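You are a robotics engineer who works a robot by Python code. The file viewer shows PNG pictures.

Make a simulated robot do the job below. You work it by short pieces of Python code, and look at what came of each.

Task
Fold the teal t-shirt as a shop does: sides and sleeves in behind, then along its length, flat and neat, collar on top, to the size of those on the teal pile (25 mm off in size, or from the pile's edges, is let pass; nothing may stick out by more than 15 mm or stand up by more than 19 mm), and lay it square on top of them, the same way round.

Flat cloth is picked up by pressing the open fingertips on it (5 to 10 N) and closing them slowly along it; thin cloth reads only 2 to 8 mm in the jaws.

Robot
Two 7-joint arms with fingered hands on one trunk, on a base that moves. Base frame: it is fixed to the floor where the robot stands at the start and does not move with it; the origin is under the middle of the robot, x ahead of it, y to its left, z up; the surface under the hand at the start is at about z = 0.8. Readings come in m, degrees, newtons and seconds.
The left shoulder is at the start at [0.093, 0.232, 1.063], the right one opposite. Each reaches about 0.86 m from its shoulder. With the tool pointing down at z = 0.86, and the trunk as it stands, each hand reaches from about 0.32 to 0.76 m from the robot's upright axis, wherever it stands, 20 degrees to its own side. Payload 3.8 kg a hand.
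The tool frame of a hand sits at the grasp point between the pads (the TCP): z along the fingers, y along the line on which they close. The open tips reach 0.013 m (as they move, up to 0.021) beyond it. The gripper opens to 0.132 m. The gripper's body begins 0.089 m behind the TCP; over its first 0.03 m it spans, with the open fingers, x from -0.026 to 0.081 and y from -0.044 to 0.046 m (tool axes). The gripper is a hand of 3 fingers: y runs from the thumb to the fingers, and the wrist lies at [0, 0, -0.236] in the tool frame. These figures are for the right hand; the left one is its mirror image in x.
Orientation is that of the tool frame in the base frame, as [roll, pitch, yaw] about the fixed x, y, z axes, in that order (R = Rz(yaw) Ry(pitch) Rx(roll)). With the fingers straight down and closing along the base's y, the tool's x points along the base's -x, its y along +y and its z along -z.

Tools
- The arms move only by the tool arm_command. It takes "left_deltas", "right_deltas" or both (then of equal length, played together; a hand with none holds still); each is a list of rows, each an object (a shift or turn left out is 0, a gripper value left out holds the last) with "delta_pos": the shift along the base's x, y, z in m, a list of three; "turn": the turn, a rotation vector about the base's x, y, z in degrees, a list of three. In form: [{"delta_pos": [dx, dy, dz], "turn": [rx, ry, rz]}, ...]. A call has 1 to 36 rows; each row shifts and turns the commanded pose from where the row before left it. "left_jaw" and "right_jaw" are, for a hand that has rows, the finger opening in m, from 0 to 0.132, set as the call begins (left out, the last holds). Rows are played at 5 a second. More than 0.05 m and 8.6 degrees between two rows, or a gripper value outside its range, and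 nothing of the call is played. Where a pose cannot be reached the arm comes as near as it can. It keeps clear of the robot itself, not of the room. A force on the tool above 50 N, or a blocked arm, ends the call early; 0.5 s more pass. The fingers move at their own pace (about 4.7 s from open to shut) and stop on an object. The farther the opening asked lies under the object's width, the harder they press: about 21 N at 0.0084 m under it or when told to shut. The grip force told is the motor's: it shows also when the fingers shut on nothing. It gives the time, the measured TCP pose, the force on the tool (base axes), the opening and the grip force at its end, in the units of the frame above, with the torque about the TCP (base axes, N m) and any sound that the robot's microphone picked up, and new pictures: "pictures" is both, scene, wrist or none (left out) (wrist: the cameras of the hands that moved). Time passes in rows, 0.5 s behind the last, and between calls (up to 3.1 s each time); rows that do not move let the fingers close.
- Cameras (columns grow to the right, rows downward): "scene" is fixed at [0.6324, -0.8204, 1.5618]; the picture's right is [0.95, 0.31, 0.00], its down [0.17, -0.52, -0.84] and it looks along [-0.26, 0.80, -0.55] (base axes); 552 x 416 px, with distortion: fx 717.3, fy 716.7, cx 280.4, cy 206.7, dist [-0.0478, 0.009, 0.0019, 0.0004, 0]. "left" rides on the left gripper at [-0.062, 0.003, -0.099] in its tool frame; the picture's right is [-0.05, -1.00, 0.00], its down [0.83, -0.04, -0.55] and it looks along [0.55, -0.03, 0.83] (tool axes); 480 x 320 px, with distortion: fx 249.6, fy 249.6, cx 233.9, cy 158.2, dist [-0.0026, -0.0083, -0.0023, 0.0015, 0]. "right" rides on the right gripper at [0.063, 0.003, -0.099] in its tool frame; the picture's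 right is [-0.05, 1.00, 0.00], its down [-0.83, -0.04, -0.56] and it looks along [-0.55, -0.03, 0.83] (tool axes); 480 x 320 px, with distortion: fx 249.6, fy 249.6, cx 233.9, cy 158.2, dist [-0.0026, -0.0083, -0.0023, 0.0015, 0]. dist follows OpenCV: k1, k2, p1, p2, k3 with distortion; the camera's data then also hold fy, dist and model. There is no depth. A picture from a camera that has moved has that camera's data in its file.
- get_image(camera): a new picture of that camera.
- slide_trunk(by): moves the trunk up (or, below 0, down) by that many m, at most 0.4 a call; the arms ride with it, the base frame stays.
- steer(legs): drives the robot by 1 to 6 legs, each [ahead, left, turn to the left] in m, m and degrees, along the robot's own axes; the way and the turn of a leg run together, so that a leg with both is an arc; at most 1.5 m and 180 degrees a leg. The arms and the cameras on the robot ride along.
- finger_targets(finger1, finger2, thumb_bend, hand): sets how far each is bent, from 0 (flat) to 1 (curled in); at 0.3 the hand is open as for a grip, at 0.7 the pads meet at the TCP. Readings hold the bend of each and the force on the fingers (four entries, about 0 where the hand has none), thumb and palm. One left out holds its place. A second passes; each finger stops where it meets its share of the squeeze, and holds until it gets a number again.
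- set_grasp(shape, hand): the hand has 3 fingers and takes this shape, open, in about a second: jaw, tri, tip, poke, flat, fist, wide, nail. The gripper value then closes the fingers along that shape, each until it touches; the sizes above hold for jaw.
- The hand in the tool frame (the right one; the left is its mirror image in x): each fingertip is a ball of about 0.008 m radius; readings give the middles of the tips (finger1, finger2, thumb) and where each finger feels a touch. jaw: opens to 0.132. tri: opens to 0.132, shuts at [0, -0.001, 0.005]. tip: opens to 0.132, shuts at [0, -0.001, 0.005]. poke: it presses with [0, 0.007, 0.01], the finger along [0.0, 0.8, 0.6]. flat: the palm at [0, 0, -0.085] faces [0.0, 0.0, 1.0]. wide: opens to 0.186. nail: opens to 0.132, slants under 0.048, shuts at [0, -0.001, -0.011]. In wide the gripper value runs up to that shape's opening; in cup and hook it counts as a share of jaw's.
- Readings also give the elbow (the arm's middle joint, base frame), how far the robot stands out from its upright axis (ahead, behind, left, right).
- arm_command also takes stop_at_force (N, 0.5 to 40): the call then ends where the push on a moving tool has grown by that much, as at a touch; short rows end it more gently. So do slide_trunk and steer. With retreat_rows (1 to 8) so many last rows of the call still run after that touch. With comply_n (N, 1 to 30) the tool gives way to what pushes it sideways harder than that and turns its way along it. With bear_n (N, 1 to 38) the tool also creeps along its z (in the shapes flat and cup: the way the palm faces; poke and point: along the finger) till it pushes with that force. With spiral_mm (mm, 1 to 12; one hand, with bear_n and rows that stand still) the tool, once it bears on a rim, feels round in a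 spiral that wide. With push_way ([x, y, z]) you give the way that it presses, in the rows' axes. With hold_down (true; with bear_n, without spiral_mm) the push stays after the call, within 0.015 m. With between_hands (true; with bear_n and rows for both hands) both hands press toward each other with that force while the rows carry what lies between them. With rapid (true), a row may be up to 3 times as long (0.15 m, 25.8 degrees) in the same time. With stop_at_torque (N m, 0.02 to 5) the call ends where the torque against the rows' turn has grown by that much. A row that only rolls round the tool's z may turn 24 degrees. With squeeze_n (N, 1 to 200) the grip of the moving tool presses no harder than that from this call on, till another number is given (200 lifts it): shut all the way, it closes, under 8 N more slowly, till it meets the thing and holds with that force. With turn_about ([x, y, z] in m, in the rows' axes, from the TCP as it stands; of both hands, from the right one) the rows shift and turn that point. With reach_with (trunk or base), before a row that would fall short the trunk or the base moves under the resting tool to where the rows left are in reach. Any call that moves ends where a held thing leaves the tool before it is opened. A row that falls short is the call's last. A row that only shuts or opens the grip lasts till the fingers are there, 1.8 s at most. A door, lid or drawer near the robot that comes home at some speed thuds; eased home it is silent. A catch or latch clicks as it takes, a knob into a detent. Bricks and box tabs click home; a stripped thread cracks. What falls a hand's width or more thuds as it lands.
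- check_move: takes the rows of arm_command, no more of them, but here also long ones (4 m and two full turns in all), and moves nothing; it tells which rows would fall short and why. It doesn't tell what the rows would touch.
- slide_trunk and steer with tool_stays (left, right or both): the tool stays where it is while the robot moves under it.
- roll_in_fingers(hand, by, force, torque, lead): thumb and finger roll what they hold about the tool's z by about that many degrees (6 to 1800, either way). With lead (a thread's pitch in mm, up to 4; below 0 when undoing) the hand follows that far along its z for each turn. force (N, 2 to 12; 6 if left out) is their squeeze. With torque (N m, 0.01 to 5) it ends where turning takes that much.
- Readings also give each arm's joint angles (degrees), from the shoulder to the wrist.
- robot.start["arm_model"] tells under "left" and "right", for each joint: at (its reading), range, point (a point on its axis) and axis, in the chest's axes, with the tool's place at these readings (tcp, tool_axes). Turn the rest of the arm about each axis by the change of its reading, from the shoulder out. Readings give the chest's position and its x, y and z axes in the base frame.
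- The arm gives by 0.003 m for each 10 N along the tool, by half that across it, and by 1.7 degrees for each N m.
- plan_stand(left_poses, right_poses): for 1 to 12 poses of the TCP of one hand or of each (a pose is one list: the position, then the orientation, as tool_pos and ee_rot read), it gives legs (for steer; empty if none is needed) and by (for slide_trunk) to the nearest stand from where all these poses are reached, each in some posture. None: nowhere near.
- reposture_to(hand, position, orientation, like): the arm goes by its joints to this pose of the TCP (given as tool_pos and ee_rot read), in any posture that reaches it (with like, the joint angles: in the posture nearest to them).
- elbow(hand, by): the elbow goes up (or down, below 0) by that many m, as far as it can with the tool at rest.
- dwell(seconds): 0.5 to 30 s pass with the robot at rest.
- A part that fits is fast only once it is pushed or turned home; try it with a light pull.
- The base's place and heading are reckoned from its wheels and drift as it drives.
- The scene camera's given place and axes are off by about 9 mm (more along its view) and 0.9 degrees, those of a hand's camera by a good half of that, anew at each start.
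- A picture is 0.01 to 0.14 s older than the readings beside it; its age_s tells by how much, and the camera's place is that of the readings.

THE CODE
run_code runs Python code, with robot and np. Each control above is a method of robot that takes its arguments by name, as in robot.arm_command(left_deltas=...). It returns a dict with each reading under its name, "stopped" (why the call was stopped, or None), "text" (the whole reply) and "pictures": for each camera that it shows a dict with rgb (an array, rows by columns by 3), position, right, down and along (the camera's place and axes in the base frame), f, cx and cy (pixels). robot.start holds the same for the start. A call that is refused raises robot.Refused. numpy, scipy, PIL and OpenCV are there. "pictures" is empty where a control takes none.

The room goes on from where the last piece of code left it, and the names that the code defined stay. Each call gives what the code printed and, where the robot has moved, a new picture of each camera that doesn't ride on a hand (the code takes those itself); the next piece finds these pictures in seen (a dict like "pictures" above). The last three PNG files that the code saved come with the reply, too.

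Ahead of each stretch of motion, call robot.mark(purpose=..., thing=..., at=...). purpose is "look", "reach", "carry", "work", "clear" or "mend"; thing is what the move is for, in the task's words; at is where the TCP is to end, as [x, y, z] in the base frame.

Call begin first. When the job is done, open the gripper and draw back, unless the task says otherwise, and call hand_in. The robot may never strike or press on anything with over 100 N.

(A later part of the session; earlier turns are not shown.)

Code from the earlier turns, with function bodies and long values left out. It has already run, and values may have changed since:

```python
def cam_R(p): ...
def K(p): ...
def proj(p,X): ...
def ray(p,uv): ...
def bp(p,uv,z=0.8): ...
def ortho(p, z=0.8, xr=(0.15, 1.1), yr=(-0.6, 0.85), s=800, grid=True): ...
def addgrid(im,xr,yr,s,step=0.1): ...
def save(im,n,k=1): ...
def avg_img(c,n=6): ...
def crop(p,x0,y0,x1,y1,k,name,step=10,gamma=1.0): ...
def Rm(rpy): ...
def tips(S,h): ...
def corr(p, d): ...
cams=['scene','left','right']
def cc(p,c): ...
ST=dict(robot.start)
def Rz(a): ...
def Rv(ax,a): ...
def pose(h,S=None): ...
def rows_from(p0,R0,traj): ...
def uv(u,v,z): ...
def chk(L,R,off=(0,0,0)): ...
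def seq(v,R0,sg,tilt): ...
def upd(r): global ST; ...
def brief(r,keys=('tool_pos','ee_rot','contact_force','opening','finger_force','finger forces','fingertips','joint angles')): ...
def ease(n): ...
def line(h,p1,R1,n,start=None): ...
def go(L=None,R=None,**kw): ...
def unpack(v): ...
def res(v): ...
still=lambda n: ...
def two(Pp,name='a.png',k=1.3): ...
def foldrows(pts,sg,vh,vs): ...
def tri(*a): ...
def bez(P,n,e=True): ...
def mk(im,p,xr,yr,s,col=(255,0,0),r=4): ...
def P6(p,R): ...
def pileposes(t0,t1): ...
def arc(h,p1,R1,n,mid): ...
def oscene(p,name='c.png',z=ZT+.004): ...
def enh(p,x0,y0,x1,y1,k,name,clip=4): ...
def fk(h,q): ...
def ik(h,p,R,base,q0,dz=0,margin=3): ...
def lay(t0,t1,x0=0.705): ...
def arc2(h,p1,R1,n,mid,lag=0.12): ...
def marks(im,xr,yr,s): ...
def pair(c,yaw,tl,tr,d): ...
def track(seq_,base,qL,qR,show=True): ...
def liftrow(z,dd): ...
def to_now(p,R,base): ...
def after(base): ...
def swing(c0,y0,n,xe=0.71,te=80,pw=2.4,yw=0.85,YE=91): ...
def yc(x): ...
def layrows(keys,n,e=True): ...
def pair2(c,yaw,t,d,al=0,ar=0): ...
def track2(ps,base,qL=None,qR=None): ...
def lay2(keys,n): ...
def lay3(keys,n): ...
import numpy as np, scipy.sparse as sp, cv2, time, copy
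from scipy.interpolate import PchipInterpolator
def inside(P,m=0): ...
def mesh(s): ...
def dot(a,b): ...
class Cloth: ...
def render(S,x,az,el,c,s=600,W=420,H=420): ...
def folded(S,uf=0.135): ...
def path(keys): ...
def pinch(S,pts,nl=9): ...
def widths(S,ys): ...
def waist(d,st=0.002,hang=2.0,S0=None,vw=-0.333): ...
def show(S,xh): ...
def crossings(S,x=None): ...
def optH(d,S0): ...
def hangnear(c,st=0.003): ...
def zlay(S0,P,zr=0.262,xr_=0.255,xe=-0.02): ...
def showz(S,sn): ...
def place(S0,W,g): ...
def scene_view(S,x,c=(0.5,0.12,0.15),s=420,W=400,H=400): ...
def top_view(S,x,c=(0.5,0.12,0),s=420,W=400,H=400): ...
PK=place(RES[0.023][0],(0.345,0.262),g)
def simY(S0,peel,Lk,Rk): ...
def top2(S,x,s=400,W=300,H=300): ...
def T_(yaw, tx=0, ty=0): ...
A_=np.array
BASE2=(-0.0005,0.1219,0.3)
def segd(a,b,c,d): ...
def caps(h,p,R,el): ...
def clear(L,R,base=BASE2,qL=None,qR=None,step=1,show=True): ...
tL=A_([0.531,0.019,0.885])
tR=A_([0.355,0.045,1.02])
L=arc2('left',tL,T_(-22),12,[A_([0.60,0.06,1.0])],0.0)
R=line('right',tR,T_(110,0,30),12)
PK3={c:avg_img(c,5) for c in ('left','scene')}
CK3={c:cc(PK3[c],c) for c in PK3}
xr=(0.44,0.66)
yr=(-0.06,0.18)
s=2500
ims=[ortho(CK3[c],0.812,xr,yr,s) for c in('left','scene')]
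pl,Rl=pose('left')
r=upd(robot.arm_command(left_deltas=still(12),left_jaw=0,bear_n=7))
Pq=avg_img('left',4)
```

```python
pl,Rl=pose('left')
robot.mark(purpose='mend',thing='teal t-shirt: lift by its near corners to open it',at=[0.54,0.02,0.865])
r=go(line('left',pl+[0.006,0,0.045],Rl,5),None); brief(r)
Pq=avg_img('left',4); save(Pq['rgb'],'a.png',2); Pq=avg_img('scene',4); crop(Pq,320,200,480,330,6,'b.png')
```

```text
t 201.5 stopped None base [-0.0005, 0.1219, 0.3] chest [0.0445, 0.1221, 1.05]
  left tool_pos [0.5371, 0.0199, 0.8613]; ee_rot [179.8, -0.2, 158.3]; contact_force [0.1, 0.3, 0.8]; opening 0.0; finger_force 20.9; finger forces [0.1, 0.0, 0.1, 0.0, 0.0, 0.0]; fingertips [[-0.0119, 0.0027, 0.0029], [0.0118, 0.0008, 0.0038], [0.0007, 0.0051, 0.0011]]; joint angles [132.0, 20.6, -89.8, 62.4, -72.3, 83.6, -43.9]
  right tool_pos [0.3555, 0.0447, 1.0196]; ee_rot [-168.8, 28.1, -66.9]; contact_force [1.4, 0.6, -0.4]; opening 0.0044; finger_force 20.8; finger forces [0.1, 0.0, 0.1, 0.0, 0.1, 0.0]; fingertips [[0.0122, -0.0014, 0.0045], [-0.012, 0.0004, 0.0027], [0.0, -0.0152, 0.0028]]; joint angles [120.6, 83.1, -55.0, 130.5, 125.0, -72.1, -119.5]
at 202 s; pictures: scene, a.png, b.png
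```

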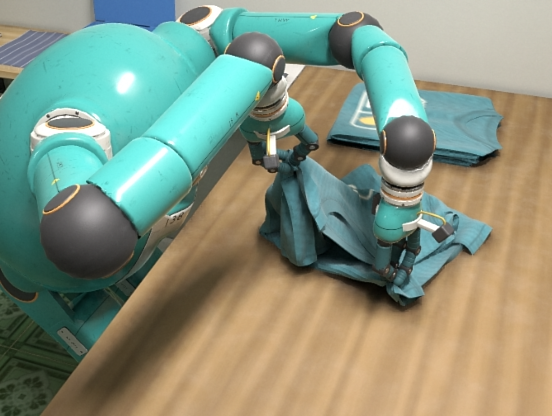

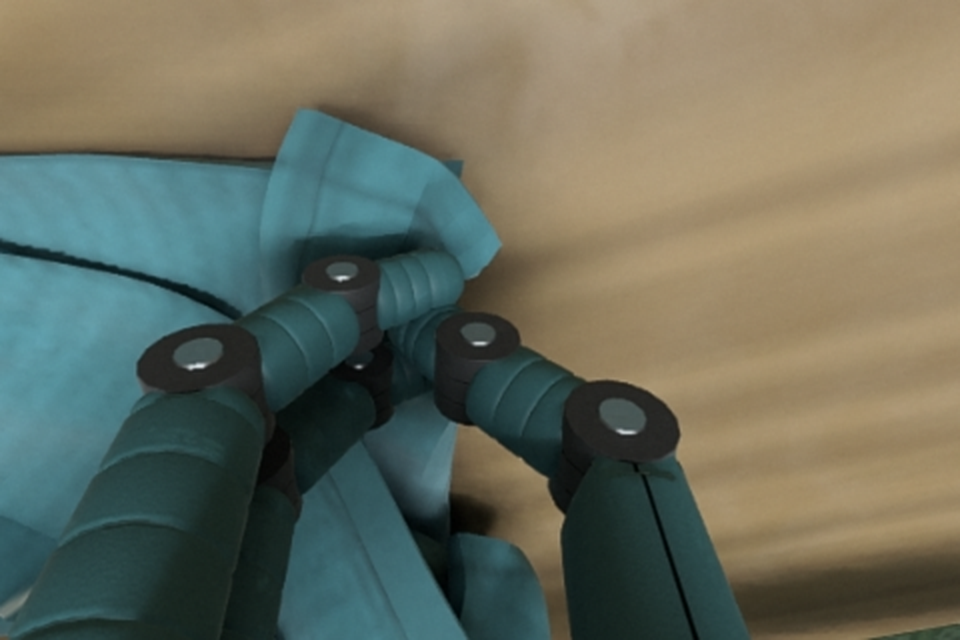

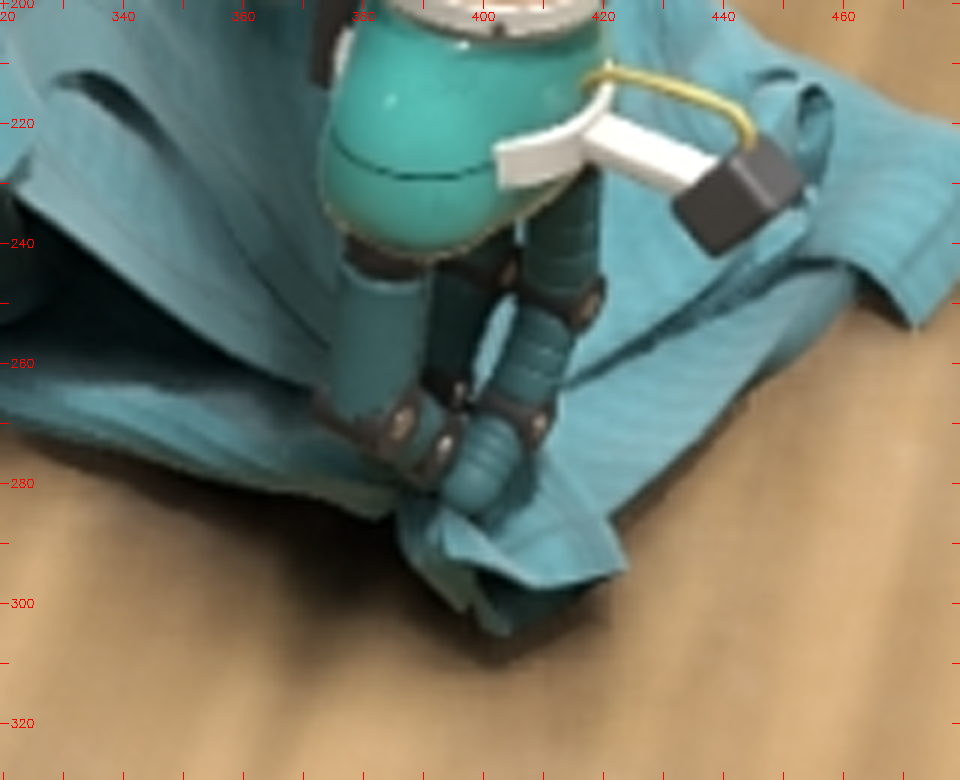

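```python
def keyp(keys,n,e=True,s=None):
    keys=np.array(keys,float); f=PchipInterpolator(np.linspace(0,1,len(keys)) if s is None else s,keys)
    return [(k[:3],T_(*k[3:])) for k in f(ease(n) if e else np.arange(1,n+1)/n)]
def lim(h,tr):
    rw=rows_from(*pose(h),tr); return round(max(np.linalg.norm(x['delta_pos']) for x in rw),3),round(max(np.linalg.norm(x['turn']) for x in rw),1)
sk=[0,0.25,0.55,0.82,1]
L=keyp([(0.537,0.02,0.861,-22,0,0),(0.62,0.03,0.99,-5,15,0),(0.68,0.18,1.15,35,38,0),(0.72,0.34,1.26,72,55,0),(0.745,0.395,1.30,90,62,0)],34,s=sk)
R=keyp([(0.355,0.045,1.02,110,0,30),(0.36,0.0,1.12,106,15,24),(0.45,-0.11,1.22,99,36,14),(0.63,-0.18,1.28,92,55,5),(0.745,-0.195,1.30,90,62,0)],34,s=sk)
print(lim('left',L),lim('right',R),max(np.linalg.norm(a[0]-b[0]) for a,b in zip(L,R))); clear(L,R,step=4); chk(L,R)
```

```text
(np.float64(0.031), np.float64(6.1)) (np.float64(0.028), np.float64(3.0)) 0.5900000000000001
[0.57 0.02 0.9 ] [0.36 0.04 1.05] gap 0.052 (0, 2) err 0.0 0.0 [136.  20. -90.  58. -73.  85. -43.] [ 126.   84.  -53.  129.  126.  -77. -117.] [0.4  0.28 1.14]
[0.6  0.03 0.96] [0.36 0.01 1.1 ] gap 0.071 (0, 2) err 0.0 0.0 [140.  20. -90.  51. -75.  86. -40.] [ 132.   85.  -50.  127.  127.  -84. -117.] [0.38 0.27 1.17]
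[0.64 0.05 1.03] [ 0.37 -0.02  1.15] gap 0.099 (0, 2) err 0.0 0.0 [146.  23. -91.  50. -77.  85. -31.] [ 138.   88.  -48.  122.  125.  -92. -118.] [0.37 0.28 1.2 ]
[0.66 0.13 1.11] [ 0.41 -0.08  1.19] gap 0.169 (0, 2) err 0.0 0.0 [151.  38. -92.  63. -83.  82. -11.] [ 141.   90.  -48.  114.  117. -100. -127.] [0.36 0.36 1.24]
[0.69 0.22 1.18] [ 0.48 -0.13  1.24] gap 0.28 (0, 5) err 0.0 0.0 [154.  51. -93.  69. -89.  78.   5.] [ 141.   90.  -50.  105.  103. -100. -137.] [0.34 0.42 1.26]
[0.71 0.3  1.24] [ 0.58 -0.17  1.27] gap 0.376 (0, 5) err 0.0 0.0 [156.  61. -93.  70. -93.  73.  16.] [ 140.   86.  -54.   92.   88.  -92. -146.] [0.31 0.48 1.26]
[0.73 0.36 1.27] [ 0.66 -0.19  1.29] gap 0.43 (5, 5) err 0.0 0.0 [156.  65. -92.  66. -95.  69.  24.] [ 139.   78.  -58.   78.   78.  -83. -151.] [0.31 0.5  1.26]
[0.74 0.39 1.29] [ 0.72 -0.19  1.3 ] gap 0.459 (5, 5) err 0.0 0.0 [155.  66. -91.  62. -95.  65.  29.] [ 140.   71.  -60.   65.   72.  -77. -156.] [0.3  0.5  1.26]
every row is in reach
left fingertips at the last pose, as now bent (base frame): [[0.746, 0.406, 1.296], [0.747, 0.382, 1.298], [0.744, 0.394, 1.295]]
right fingertips at the last pose, as now bent (base frame): [[0.749, -0.207, 1.299], [0.747, -0.183, 1.298], [0.754, -0.195, 1.311]]
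at 202 s; pictures: scene
```

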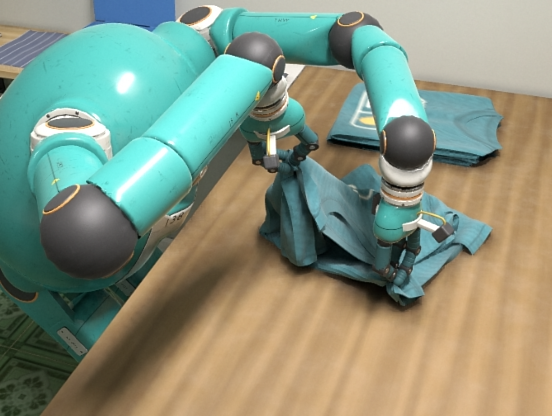

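```python
robot.mark(purpose='mend',thing='teal t-shirt: lift by its near corners to open it',at=[0.745,0.395,1.30])
r=go(L,R); brief(r)
PL1={c:avg_img(c,3) for c in cams}; CL1={c:cc(PL1[c],c) for c in cams}
two(PL1,'a.png',1.6); save(PL1['scene']['rgb'],'b.png',2)
```

```text
t 208.8 stopped None base [-0.0005, 0.1219, 0.3] chest [0.0441, 0.122, 1.0508]
  left tool_pos [0.7454, 0.3945, 1.3]; ee_rot [-118.0, 0.2, -89.8]; contact_force [-0.1, 0.4, 0.7]; opening 0.0; finger_force 2.6; finger forces [0.0, 0.0, 0.2, 0.0, 0.0, 0.1]; fingertips [[-0.0115, 0.0022, 0.0038], [0.0118, 0.0024, 0.0035], [-0.0002, -0.0059, 0.003]]; joint angles [153.0, 65.4, -86.8, 60.1, -98.0, 65.5, 30.1]
  right tool_pos [0.7449, -0.1943, 1.2995]; ee_rot [-118.0, -0.2, -90.2]; contact_force [-1.3, 0.1, -2.4]; opening 0.0038; finger_force 20.4; finger forces [0.0, 0.0, 0.0, 0.1, 0.1, 0.0]; fingertips [[0.0122, -0.0014, 0.0045], [-0.0123, -0.001, 0.0033], [0.0001, -0.0143, 0.0038]]; joint angles [138.4, 66.6, -57.2, 58.7, 67.4, -75.5, -158.2]
at 210 s; pictures: scene, a.png, b.png
```

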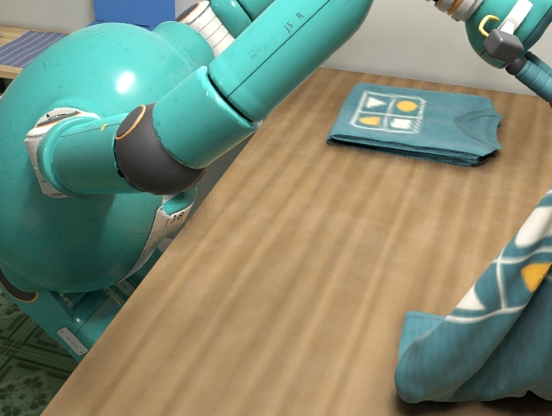

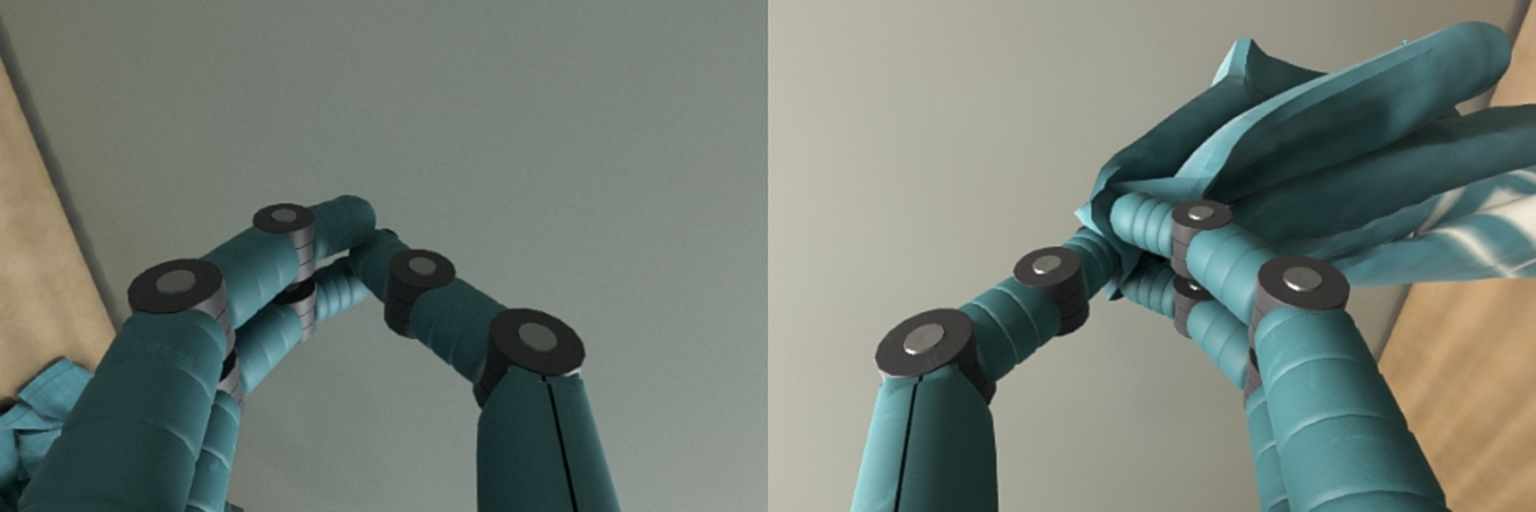

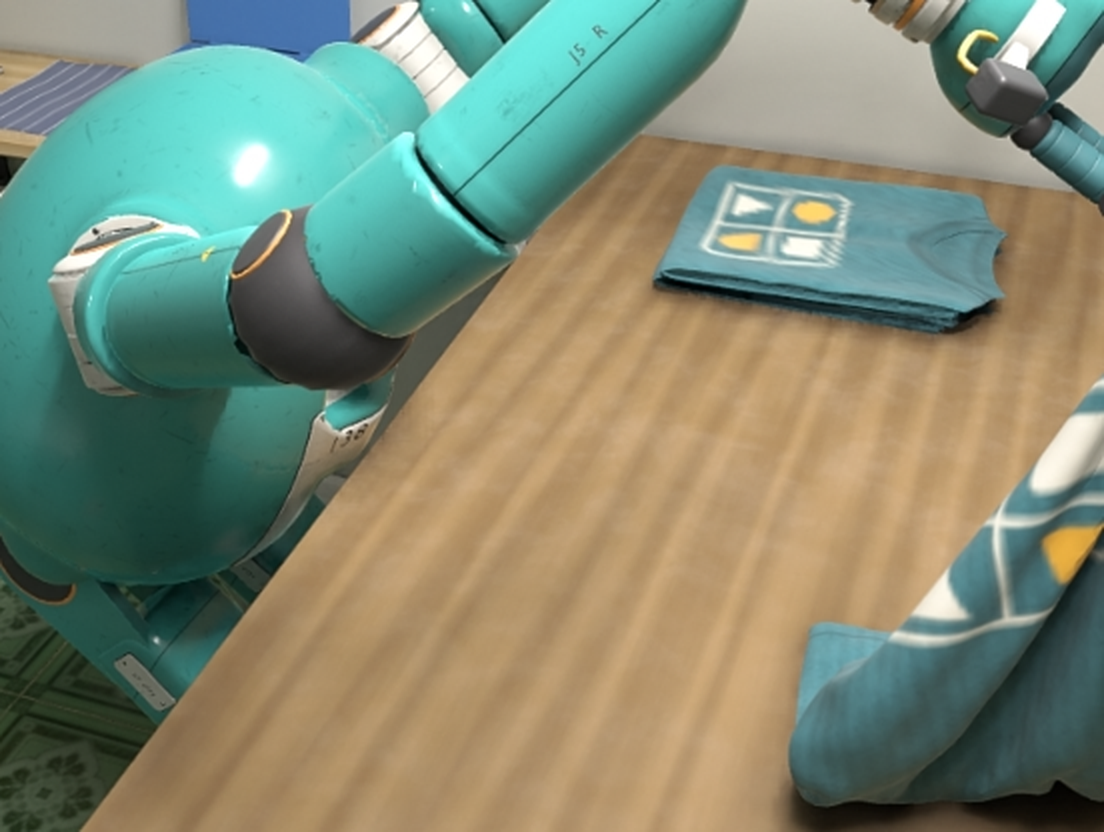

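```python
print(ST['text'][:600])
PL1={c:avg_img(c,8) for c in cams}; CL1={c:cc(PL1[c],c) for c in cams}
enh(PL1['left'],0,190,130,320,6,'a.png',2); enh(PL1['scene'],380,180,552,416,4,'b.png',2)
print(bp(CL1['left'],[(40,224),(57,230),(12,245),(0,255),(25,265),(0,290)],0.815).round(3))
print(bp(CL1['scene'],[(406,312),(445,317),(396,380),(410,402),(530,392),(551,398)],0.812).round(3))
```

```text
t: 208.8
left_tool_pos: [0.7454, 0.3945, 1.3]
left_ee_rot: [-118.0, 0.2, -89.8]
left_contact_force: [-0.1, 0.4, 0.7]
left_ft_torque: [-0.04, 0.1, -0.03]
left_opening: 0.0
left_finger_force: 2.6
left_shape: jaw
left_bend: [0.72, 0.72, 0.72]
left_finger forces: [0.0, 0.0, 0.2, 0.0, 0.0, 0.1]
left_fingertips: [[-0.0115, 0.0022, 0.0038], [0.0118, 0.0024, 0.0035], [-0.0002, -0.0059, 0.003]]
left_joint angles: [153.0, 65.4, -86.8, 60.1, -98.0, 65.5, 30.1]
left_elbow: [0.3081, 0.5031, 1.2518]
right_tool_pos: [0.7449, -0.1943, 1.2995]
right_ee_rot: [-118.0, -0.2, -90.2]
right_contact_force: [-1.3, 0.1
[[ 0.805  0.018  0.815]
 [ 0.828 -0.025  0.815]
 [ 0.746  0.012  0.815]
 [ 0.722  0.007  0.815]
 [ 0.745 -0.055  0.815]
 [ 0.689 -0.071  0.815]]
[[ 0.567  0.005  0.812]
 [ 0.625  0.013  0.812]
 [ 0.578 -0.135  0.812]
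 [ 0.603 -0.167  0.812]
 [ 0.755 -0.099  0.812]
 [ 0.782 -0.101  0.812]]
at 210 s; pictures: a.png, b.png
```

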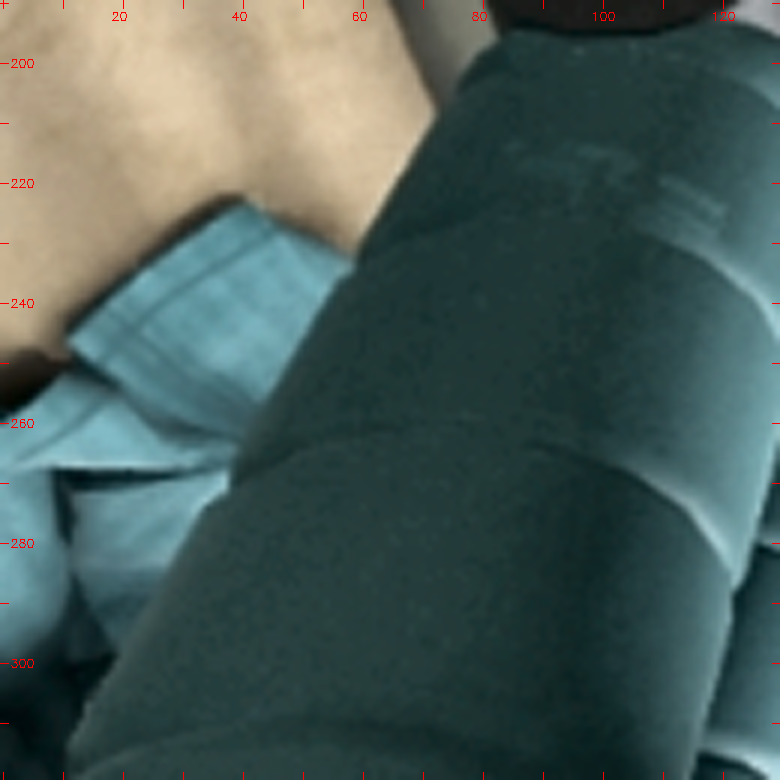

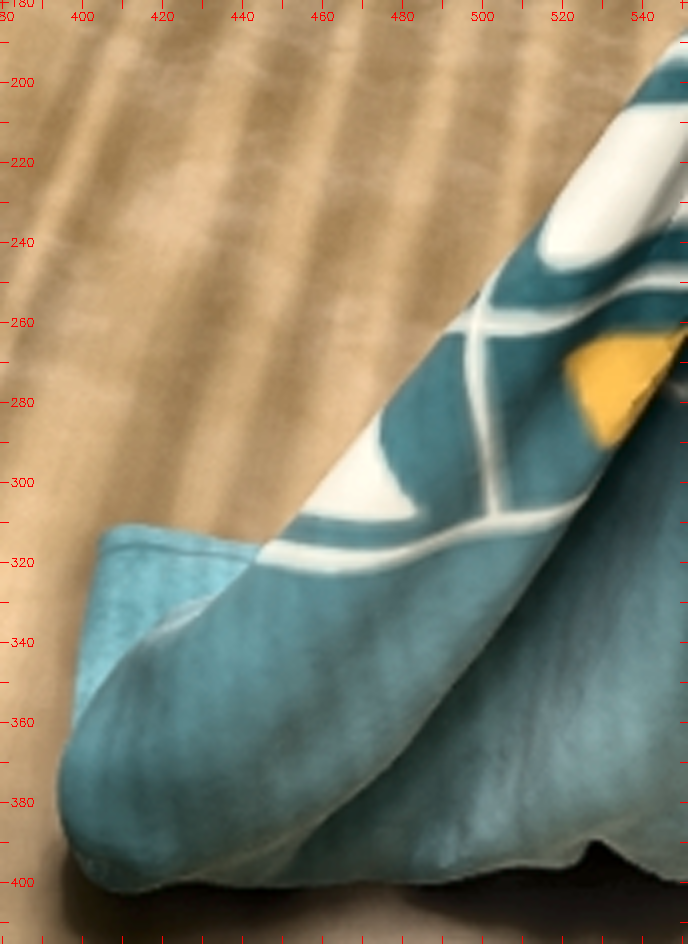

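```python
def gripR(p,R):  # pins: along fold (toward collar = tool +x), and one just below the tips
    return np.array([p+R@A_([0.012,0,-0.005]),p+R@A_([-0.012,0,-0.005]),p+R@A_([0,0,0.012])])
def runkeys(S,keys,dur,snap=None,extra=None):
    keys=np.array(keys,float); f=PchipInterpolator(np.linspace(0,1,len(keys)),keys)
    def tg(t):
        k=f(0.5*t+0.5*t*t*(3-2*t)); P=gripR(k[:3]-[0,0,0.806],T_(*k[3:]))
        return P if extra is None else np.r_[P,extra(t)]
    S.run(dur,tg,snap)
S1=copy.deepcopy(PK); S1.snaps=[]
S1.pins=[S1.bary(q) for q in((-0.19,-0.64),(-0.187,-0.616),(-0.172,-0.63))]; p0_=S1.at(-0.185,-0.628)+[0,0,0.806]
t=time.time()
runkeys(S1,[(*p0_,141,0,0),(0.5,0.02,0.93,130,0,10),(0.385,0.075,1.02,110,0,28),(0.355,0.045,1.02,110,0,30)],3)
S1.pins+=[S1.bary((-0.185,-0.026))]; q0=S1.pins[-1]@S1.x; fl=PchipInterpolator([0,.3,.65,1],[q0,(0.62,0.03,0.18),(0.68,0.18,0.34),(0.71,0.3,0.43)])
runkeys(S1,[(0.355,0.045,1.02,110,0,30),(0.36,0.0,1.12,106,15,24),(0.45,-0.11,1.22,99,36,14),(0.58,-0.17,1.27,93,52,7)],3.5,extra=lambda t:fl(t)[None])
S1.pins=S1.pins[:3]
runkeys(S1,[(0.58,-0.17,1.27,93,52,7),(0.745,-0.195,1.30,90,62,0)],2.0); runkeys(S1,[(0.745,-0.195,1.30,90,62,0)]*2,0.5); print(time.time()-t)
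def marked(S,x,az,el,c,s,W=330,H=380):
    im=render(S,x,az,el,A_(c),s,W,H); a,e=np.radians([az,el]); f=A_([np.cos(a)*np.cos(e),np.sin(a)*np.cos(e),-np.sin(e)]); r=A_([np.sin(a),-np.cos(a),0]); d=np.cross(f,r)
    for q,col in(((-0.2,-0.025),(255,0,0)),((0.2,-0.025),(0,0,255))):
        P=S.bary(q)@x-c; cv2.circle(im,(int(W/2+P@r*s),int(H/2+P@d*s)),6,col,2)
    return im
save(np.hstack([marked(S1,S1.x,108,33,(0.7,-0.1,0.2),520),marked(S1,S1.x,0,90,(0.7,-0.1,0),520),marked(S1,S1.x,-90,30,(0.7,-0.1,0.2),520)]),'a.png')
```

```text
26.737279891967773
at 210 s; pictures: a.png
```

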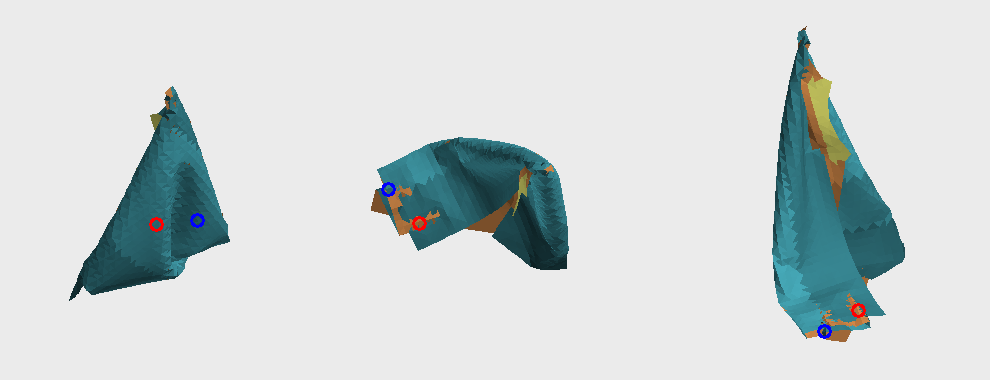

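```python
S2=Cloth(c=0.017); folded(S2,0.18); x=S2.x.copy(); S2.x[:,0]=0.69-x[:,0]; S2.x[:,2]=0.0205-x[:,2]; S2.x[:,1]=x[:,1]+0.03
S2.run(0.3); S2.pins=[S2.bary(q) for q in((-0.183,-0.64),(-0.183,-0.616),(-0.166,-0.63))]; p0_=S2.at(-0.18,-0.628)+[0,0,0.806]; print(p0_)
t=time.time()
runkeys(S2,[(*p0_,270,0,0),(0.82,-0.45,1.02,220,0,0),(0.77,-0.28,1.22,140,30,0),(0.745,-0.195,1.30,90,62,0)],3.5); runkeys(S2,[(0.745,-0.195,1.30,90,62,0)]*2,0.7)
def tri3(S,c): return np.hstack([marked(S,S.x,108,33,(*c,0.25),450),marked(S,S.x,0,90,(*c,0),520),marked(S,S.x,-90,30,(*c,0.25),450)])
o=[tri3(S2,(0.7,-0.1))]
S3=copy.deepcopy(S2); runkeys(S3,[(0.745,-0.195,1.30,90,62,0),(0.62,-0.05,1.44,90,70,0),(0.50,0.16,1.50,100,75,0)],3); runkeys(S3,[(0.50,0.16,1.50,100,75,0)]*2,1); o.append(tri3(S3,(0.55,0.1)))
S4=copy.deepcopy(S3); runkeys(S4,[(0.50,0.16,1.50,100,75,0),(0.50,0.05,1.40,95,65,0),(0.5,-0.2,1.15,90,40,0)],3); o.append(tri3(S4,(0.55,0.05))); print(time.time()-t)
save(np.vstack(o),'a.png')
```

```text
[ 0.8699 -0.598   0.8083]
31.1552414894104
at 210 s; pictures: a.png
```

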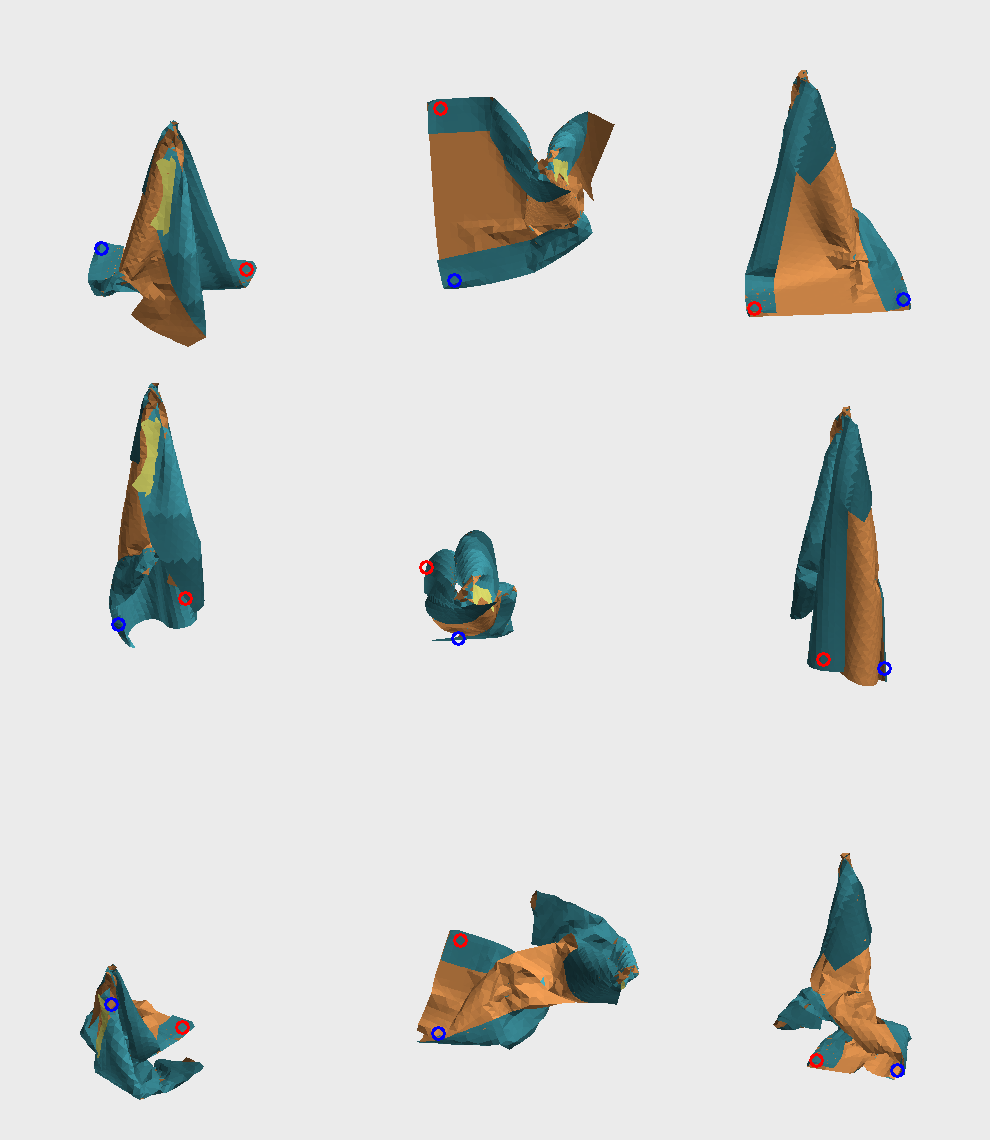

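```python
R=keyp([(0.745,-0.195,1.30,90,62,0),(0.63,-0.13,1.46,90,75,0),(0.52,-0.04,1.54,90,85,0)],20)
L=arc('left',A_([0.53,0.27,0.99]),T_(90,0,-55),20,[A_([0.62,0.36,1.12])])
print(lim('left',L),lim('right',R)); clear(L,R,step=4); chk(L,R)
chk(L+[(A_([0.53,0.02,0.925]),T_(90,0,-60))],R+R[-1:])
```

```text
(np.float64(0.025), np.float64(5.1)) (np.float64(0.024), np.float64(1.5))
[0.71 0.38 1.25] [ 0.71 -0.18  1.36] gap 0.459 (5, 5) err 0.0 0.0 [150.  73. -85.  71. -89.  69.  34.] [ 144.   67.  -56.   62.   66.  -79. -156.] [0.29 0.54 1.23]
[0.66 0.36 1.17] [ 0.66 -0.15  1.43] gap 0.467 (5, 5) err 0.0 0.0 [144.  81. -83.  82. -73.  69.  36.] [ 152.   66.  -56.   65.   63.  -84. -152.] [0.28 0.58 1.21]
[0.6  0.33 1.09] [ 0.6  -0.11  1.49] gap 0.487 (5, 2) err 0.0 0.0 [135.  87. -82.  90. -55.  65.  34.] [ 159.   64.  -55.   69.   60.  -88. -148.] [0.26 0.6  1.18]
[0.56 0.3  1.03] [ 0.55 -0.07  1.52] gap 0.501 (5, 2) err 0.0 0.0 [124.  88. -81.  95. -38.  62.  28.] [ 164.   60.  -55.   72.   57.  -92. -143.] [0.26 0.62 1.15]
[0.53 0.27 0.99] [ 0.52 -0.04  1.54] gap 0.514 (5, 2) err 0.0 0.0 [116.  86. -81.  97. -28.  60.  22.] [ 167.   57.  -54.   74.   55.  -95. -140.] [0.27 0.62 1.13]
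every row is in reach
left fingertips at the last pose, as now bent (base frame): [[0.528, 0.273, 0.977], [0.528, 0.259, 0.997], [0.536, 0.267, 0.988]]
right fingertips at the last pose, as now bent (base frame): [[0.524, -0.053, 1.541], [0.523, -0.029, 1.541], [0.524, -0.041, 1.554]]
every row is in reach
left fingertips at the last pose, as now bent (base frame): [[0.528, 0.022, 0.912], [0.528, 0.01, 0.933], [0.536, 0.017, 0.923]]
right fingertips at the last pose, as now bent (base frame): [[0.524, -0.053, 1.541], [0.523, -0.029, 1.541], [0.524, -0.041, 1.554]]
at 210 s; pictures: scene
```

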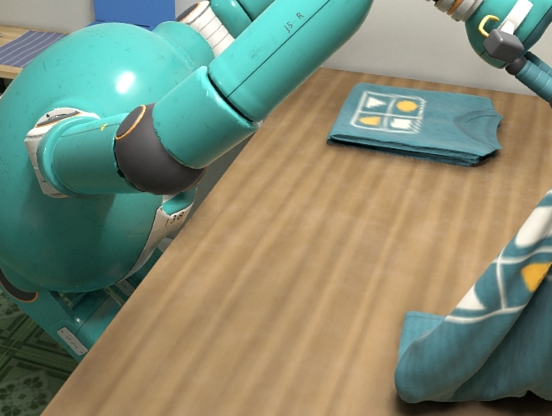

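```python
R=keyp([(0.745,-0.195,1.30,90,62,0),(0.63,-0.13,1.46,90,75,0),(0.52,-0.04,1.54,90,85,0)],24)
L=arc('left',A_([0.53,0.27,0.99]),T_(90,0,-55),24,[A_([0.62,0.36,1.12])])
robot.mark(purpose='mend',thing='teal t-shirt: hang it free to take the slipped hem corner again',at=[0.53,0.27,0.99])
r=go(L,R,left_jaw=0.075); brief(r)
PM={c:avg_img(c,3) for c in cams}; CM={c:cc(PM[c],c) for c in cams}
save(np.rot90(PM['left']['rgb'],2).copy(),'a.png',2.4); save(PM['scene']['rgb'],'b.png',2); save(PM['right']['rgb'],'c.png',1.6)
```

```text
t 215.5 stopped None base [-0.0005, 0.1219, 0.3] chest [0.0442, 0.1218, 1.0504]
  left tool_pos [0.53, 0.2694, 0.9895]; ee_rot [179.9, -55.0, -90.0]; contact_force [-0.4, 0.2, 0.4]; opening 0.0748; finger_force 0.1; finger forces [0.0, 0.0, 0.1, 0.0, 0.0, 0.1]; fingertips [[-0.0118, 0.0446, 0.0053], [0.0118, 0.0449, 0.0063], [0.0008, -0.0473, 0.0039]]; joint angles [114.9, 86.0, -79.3, 96.3, -28.5, 60.6, 21.9]
  right tool_pos [0.5195, -0.0406, 1.5407]; ee_rot [-95.1, 0.4, -90.1]; contact_force [-1.6, -0.6, -3.5]; opening 0.0038; finger_force 20.8; finger forces [0.0, 0.0, 0.1, 0.0, 0.0, 0.0]; fingertips [[0.0122, -0.0014, 0.0045], [-0.0123, -0.001, 0.0033], [0.0001, -0.0143, 0.0038]]; joint angles [164.9, 55.9, -49.9, 73.4, 51.9, -96.7, -141.2]
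at 218 s; pictures: scene, a.png, b.png, c.png
```

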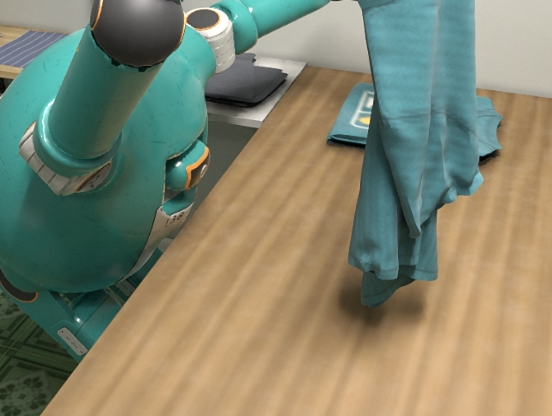

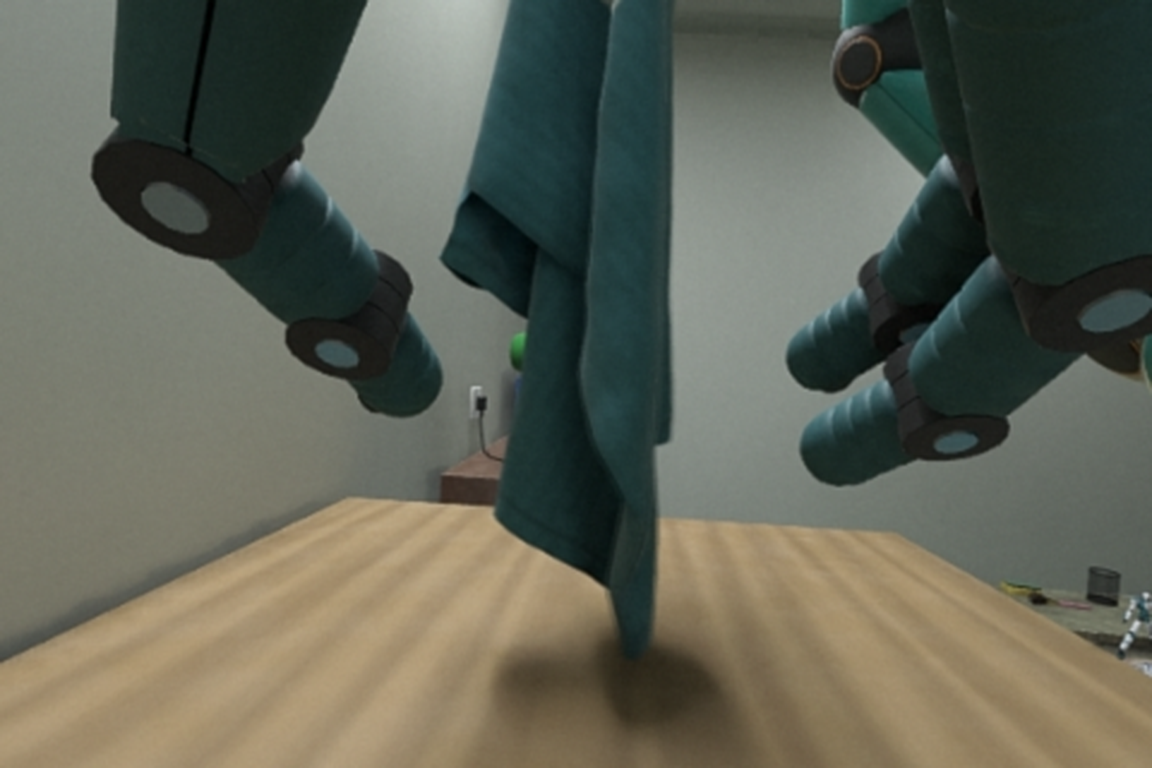

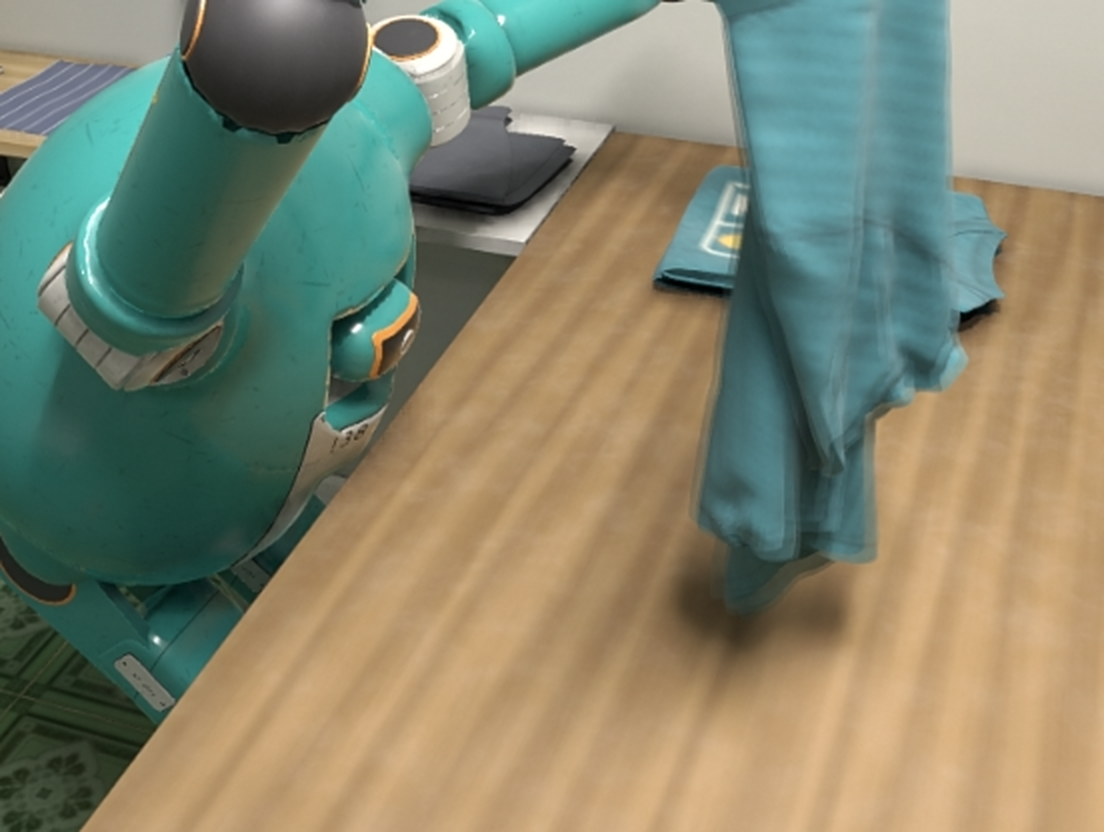

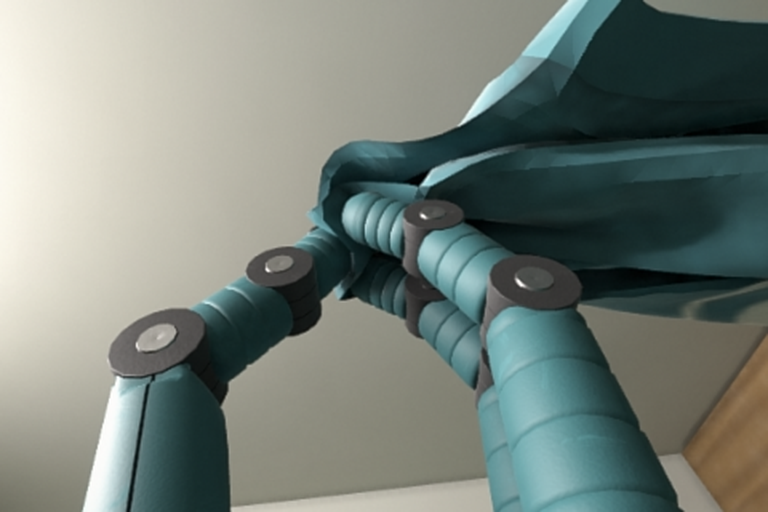

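```python
PM={c:avg_img(c,8) for c in cams}; CM={c:cc(PM[c],c) for c in cams}
enh(PM['scene'],330,130,500,320,6,'a.png',3); enh(PM['scene'],330,0,500,190,5,'b.png',3); enh(PM['left'],170,30,330,320,4,'c.png',4)
```

```text
at 218 s; pictures: a.png, b.png, c.png
```

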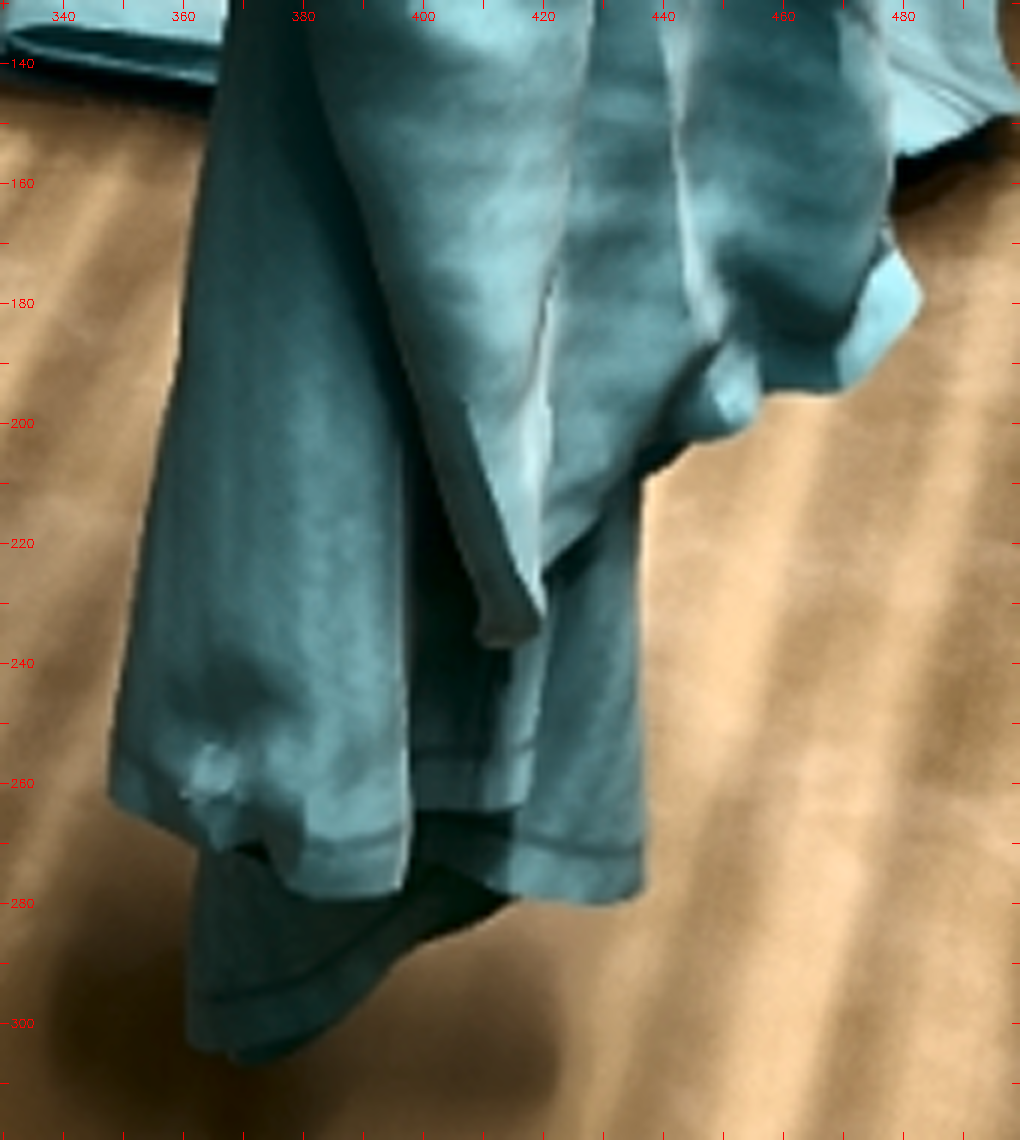

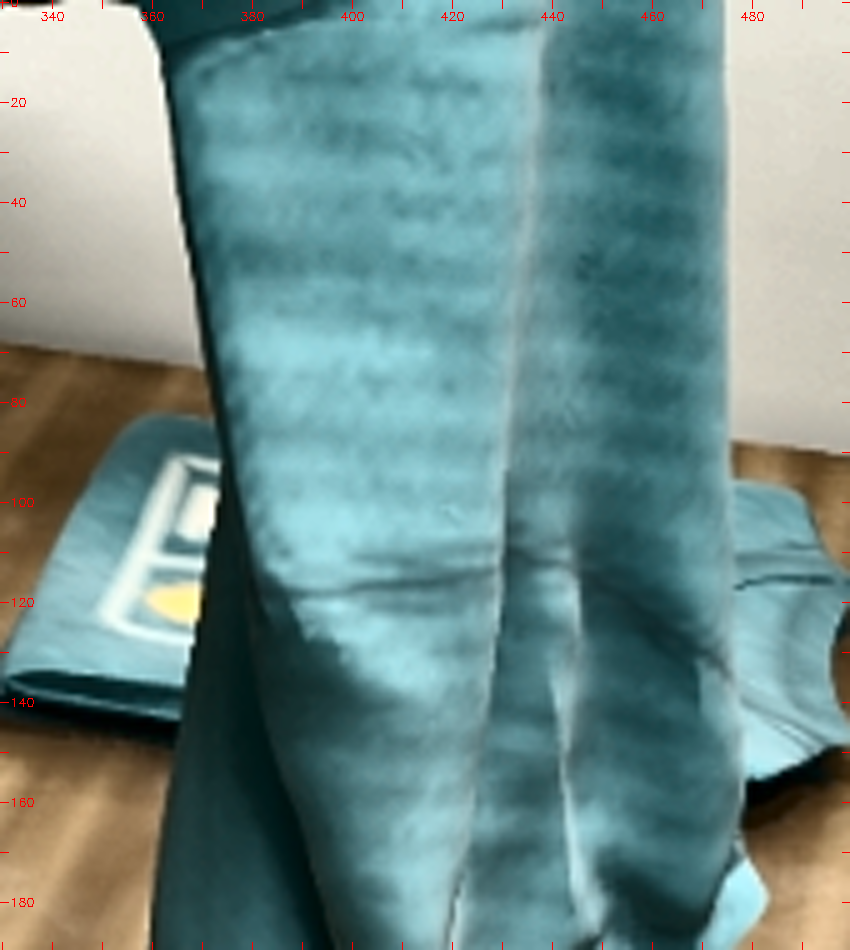

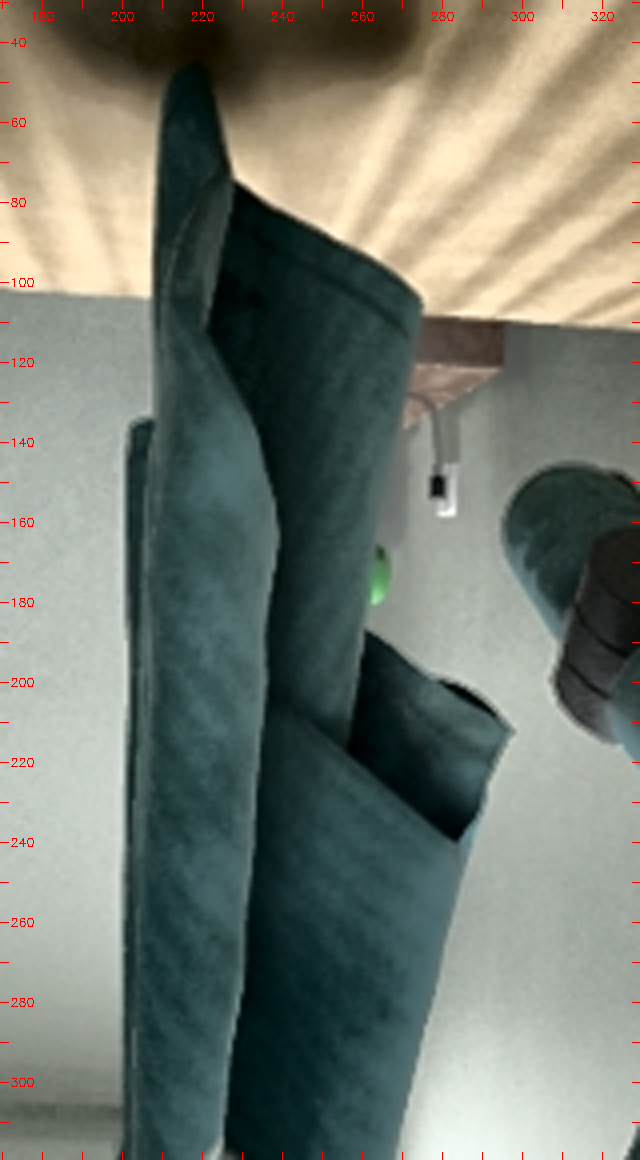

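```python
pr,Rr=pose('right'); top=pr+A_([0.008,0,0.0])
for a,b in(((348,263),(201,134)),((371,307),(217,45)),((437,277),(274,104)),((361,302),(210,55)),((483,179),(298,213)),((395,289),(228,75))):
    X,e=tri((CM['scene'],a),(CM['left'],b)); print(a,X.round(3),e,round(np.linalg.norm(X-top),3))
for z in(0.895,0.905):
    print(z,bp(CM['scene'],[(348,263),(362,270),(378,277),(388,279),(396,277),(400,264),(416,263),(425,280),(437,277)],z)[:,:2].round(3).tolist())
print(np.round(CM['left']['position'],3))
for q in((201,134),(207,134),(209,134),(238,160),(210,100)):
    d=ray(CM['left'],q)[0]; o=A_(CM['left']['position']); print(q,[(o+d*(y-o[1])/d[1]).round(3).tolist() for y in(0.04,0.0,-0.05,-0.1)])
```

```text
(348, 263) [ 0.486 -0.062  0.938] [[0.7, 0.3], [-0.5, 0.2]] 0.604
(371, 307) [0.512 0.006 0.806] [[-0.0, -0.0], [0.0, 0.0]] 0.736
(437, 277) [0.605 0.003 0.893] [[0.5, -0.0], [-0.4, -0.1]] 0.653
(361, 302) [ 0.5   -0.003  0.819] [[1.2, 0.4], [-1.2, 0.2]] 0.723
(483, 179) [0.642 0.02  1.059] [[0.9, -0.5], [-0.7, -0.5]] 0.499
(395, 289) [0.538 0.006 0.852] [[-4.7, -1.2], [4.6, -0.2]] 0.69
0.895 [[0.474, -0.009], [0.497, -0.018], [0.523, -0.026], [0.537, -0.026], [0.548, -0.018], [0.548, 0.013], [0.57, 0.023], [0.588, -0.012], [0.604, 0.001]]
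0.905 [[0.477, -0.021], [0.5, -0.03], [0.525, -0.038], [0.539, -0.038], [0.549, -0.03], [0.549, 0.001], [0.571, 0.01], [0.589, -0.024], [0.604, -0.012]]
[0.531 0.391 0.991]
(201, 134) [[0.497, 0.04, 0.95], [0.493, 0.0, 0.945], [0.488, -0.05, 0.939], [0.483, -0.1, 0.933]]
(207, 134) [[0.505, 0.04, 0.95], [0.502, 0.0, 0.945], [0.498, -0.05, 0.939], [0.495, -0.1, 0.933]]
(209, 134) [[0.508, 0.04, 0.949], [0.505, 0.0, 0.945], [0.502, -0.05, 0.939], [0.499, -0.1, 0.933]]
(238, 160) [[0.55, 0.04, 0.984], [0.552, 0.0, 0.984], [0.555, -0.05, 0.983], [0.557, -0.1, 0.982]]
(210, 100) [[0.507, 0.04, 0.901], [0.505, 0.0, 0.891], [0.501, -0.05, 0.878], [0.498, -0.1, 0.866]]
at 218 s; pictures: none, as the robot has not moved
```

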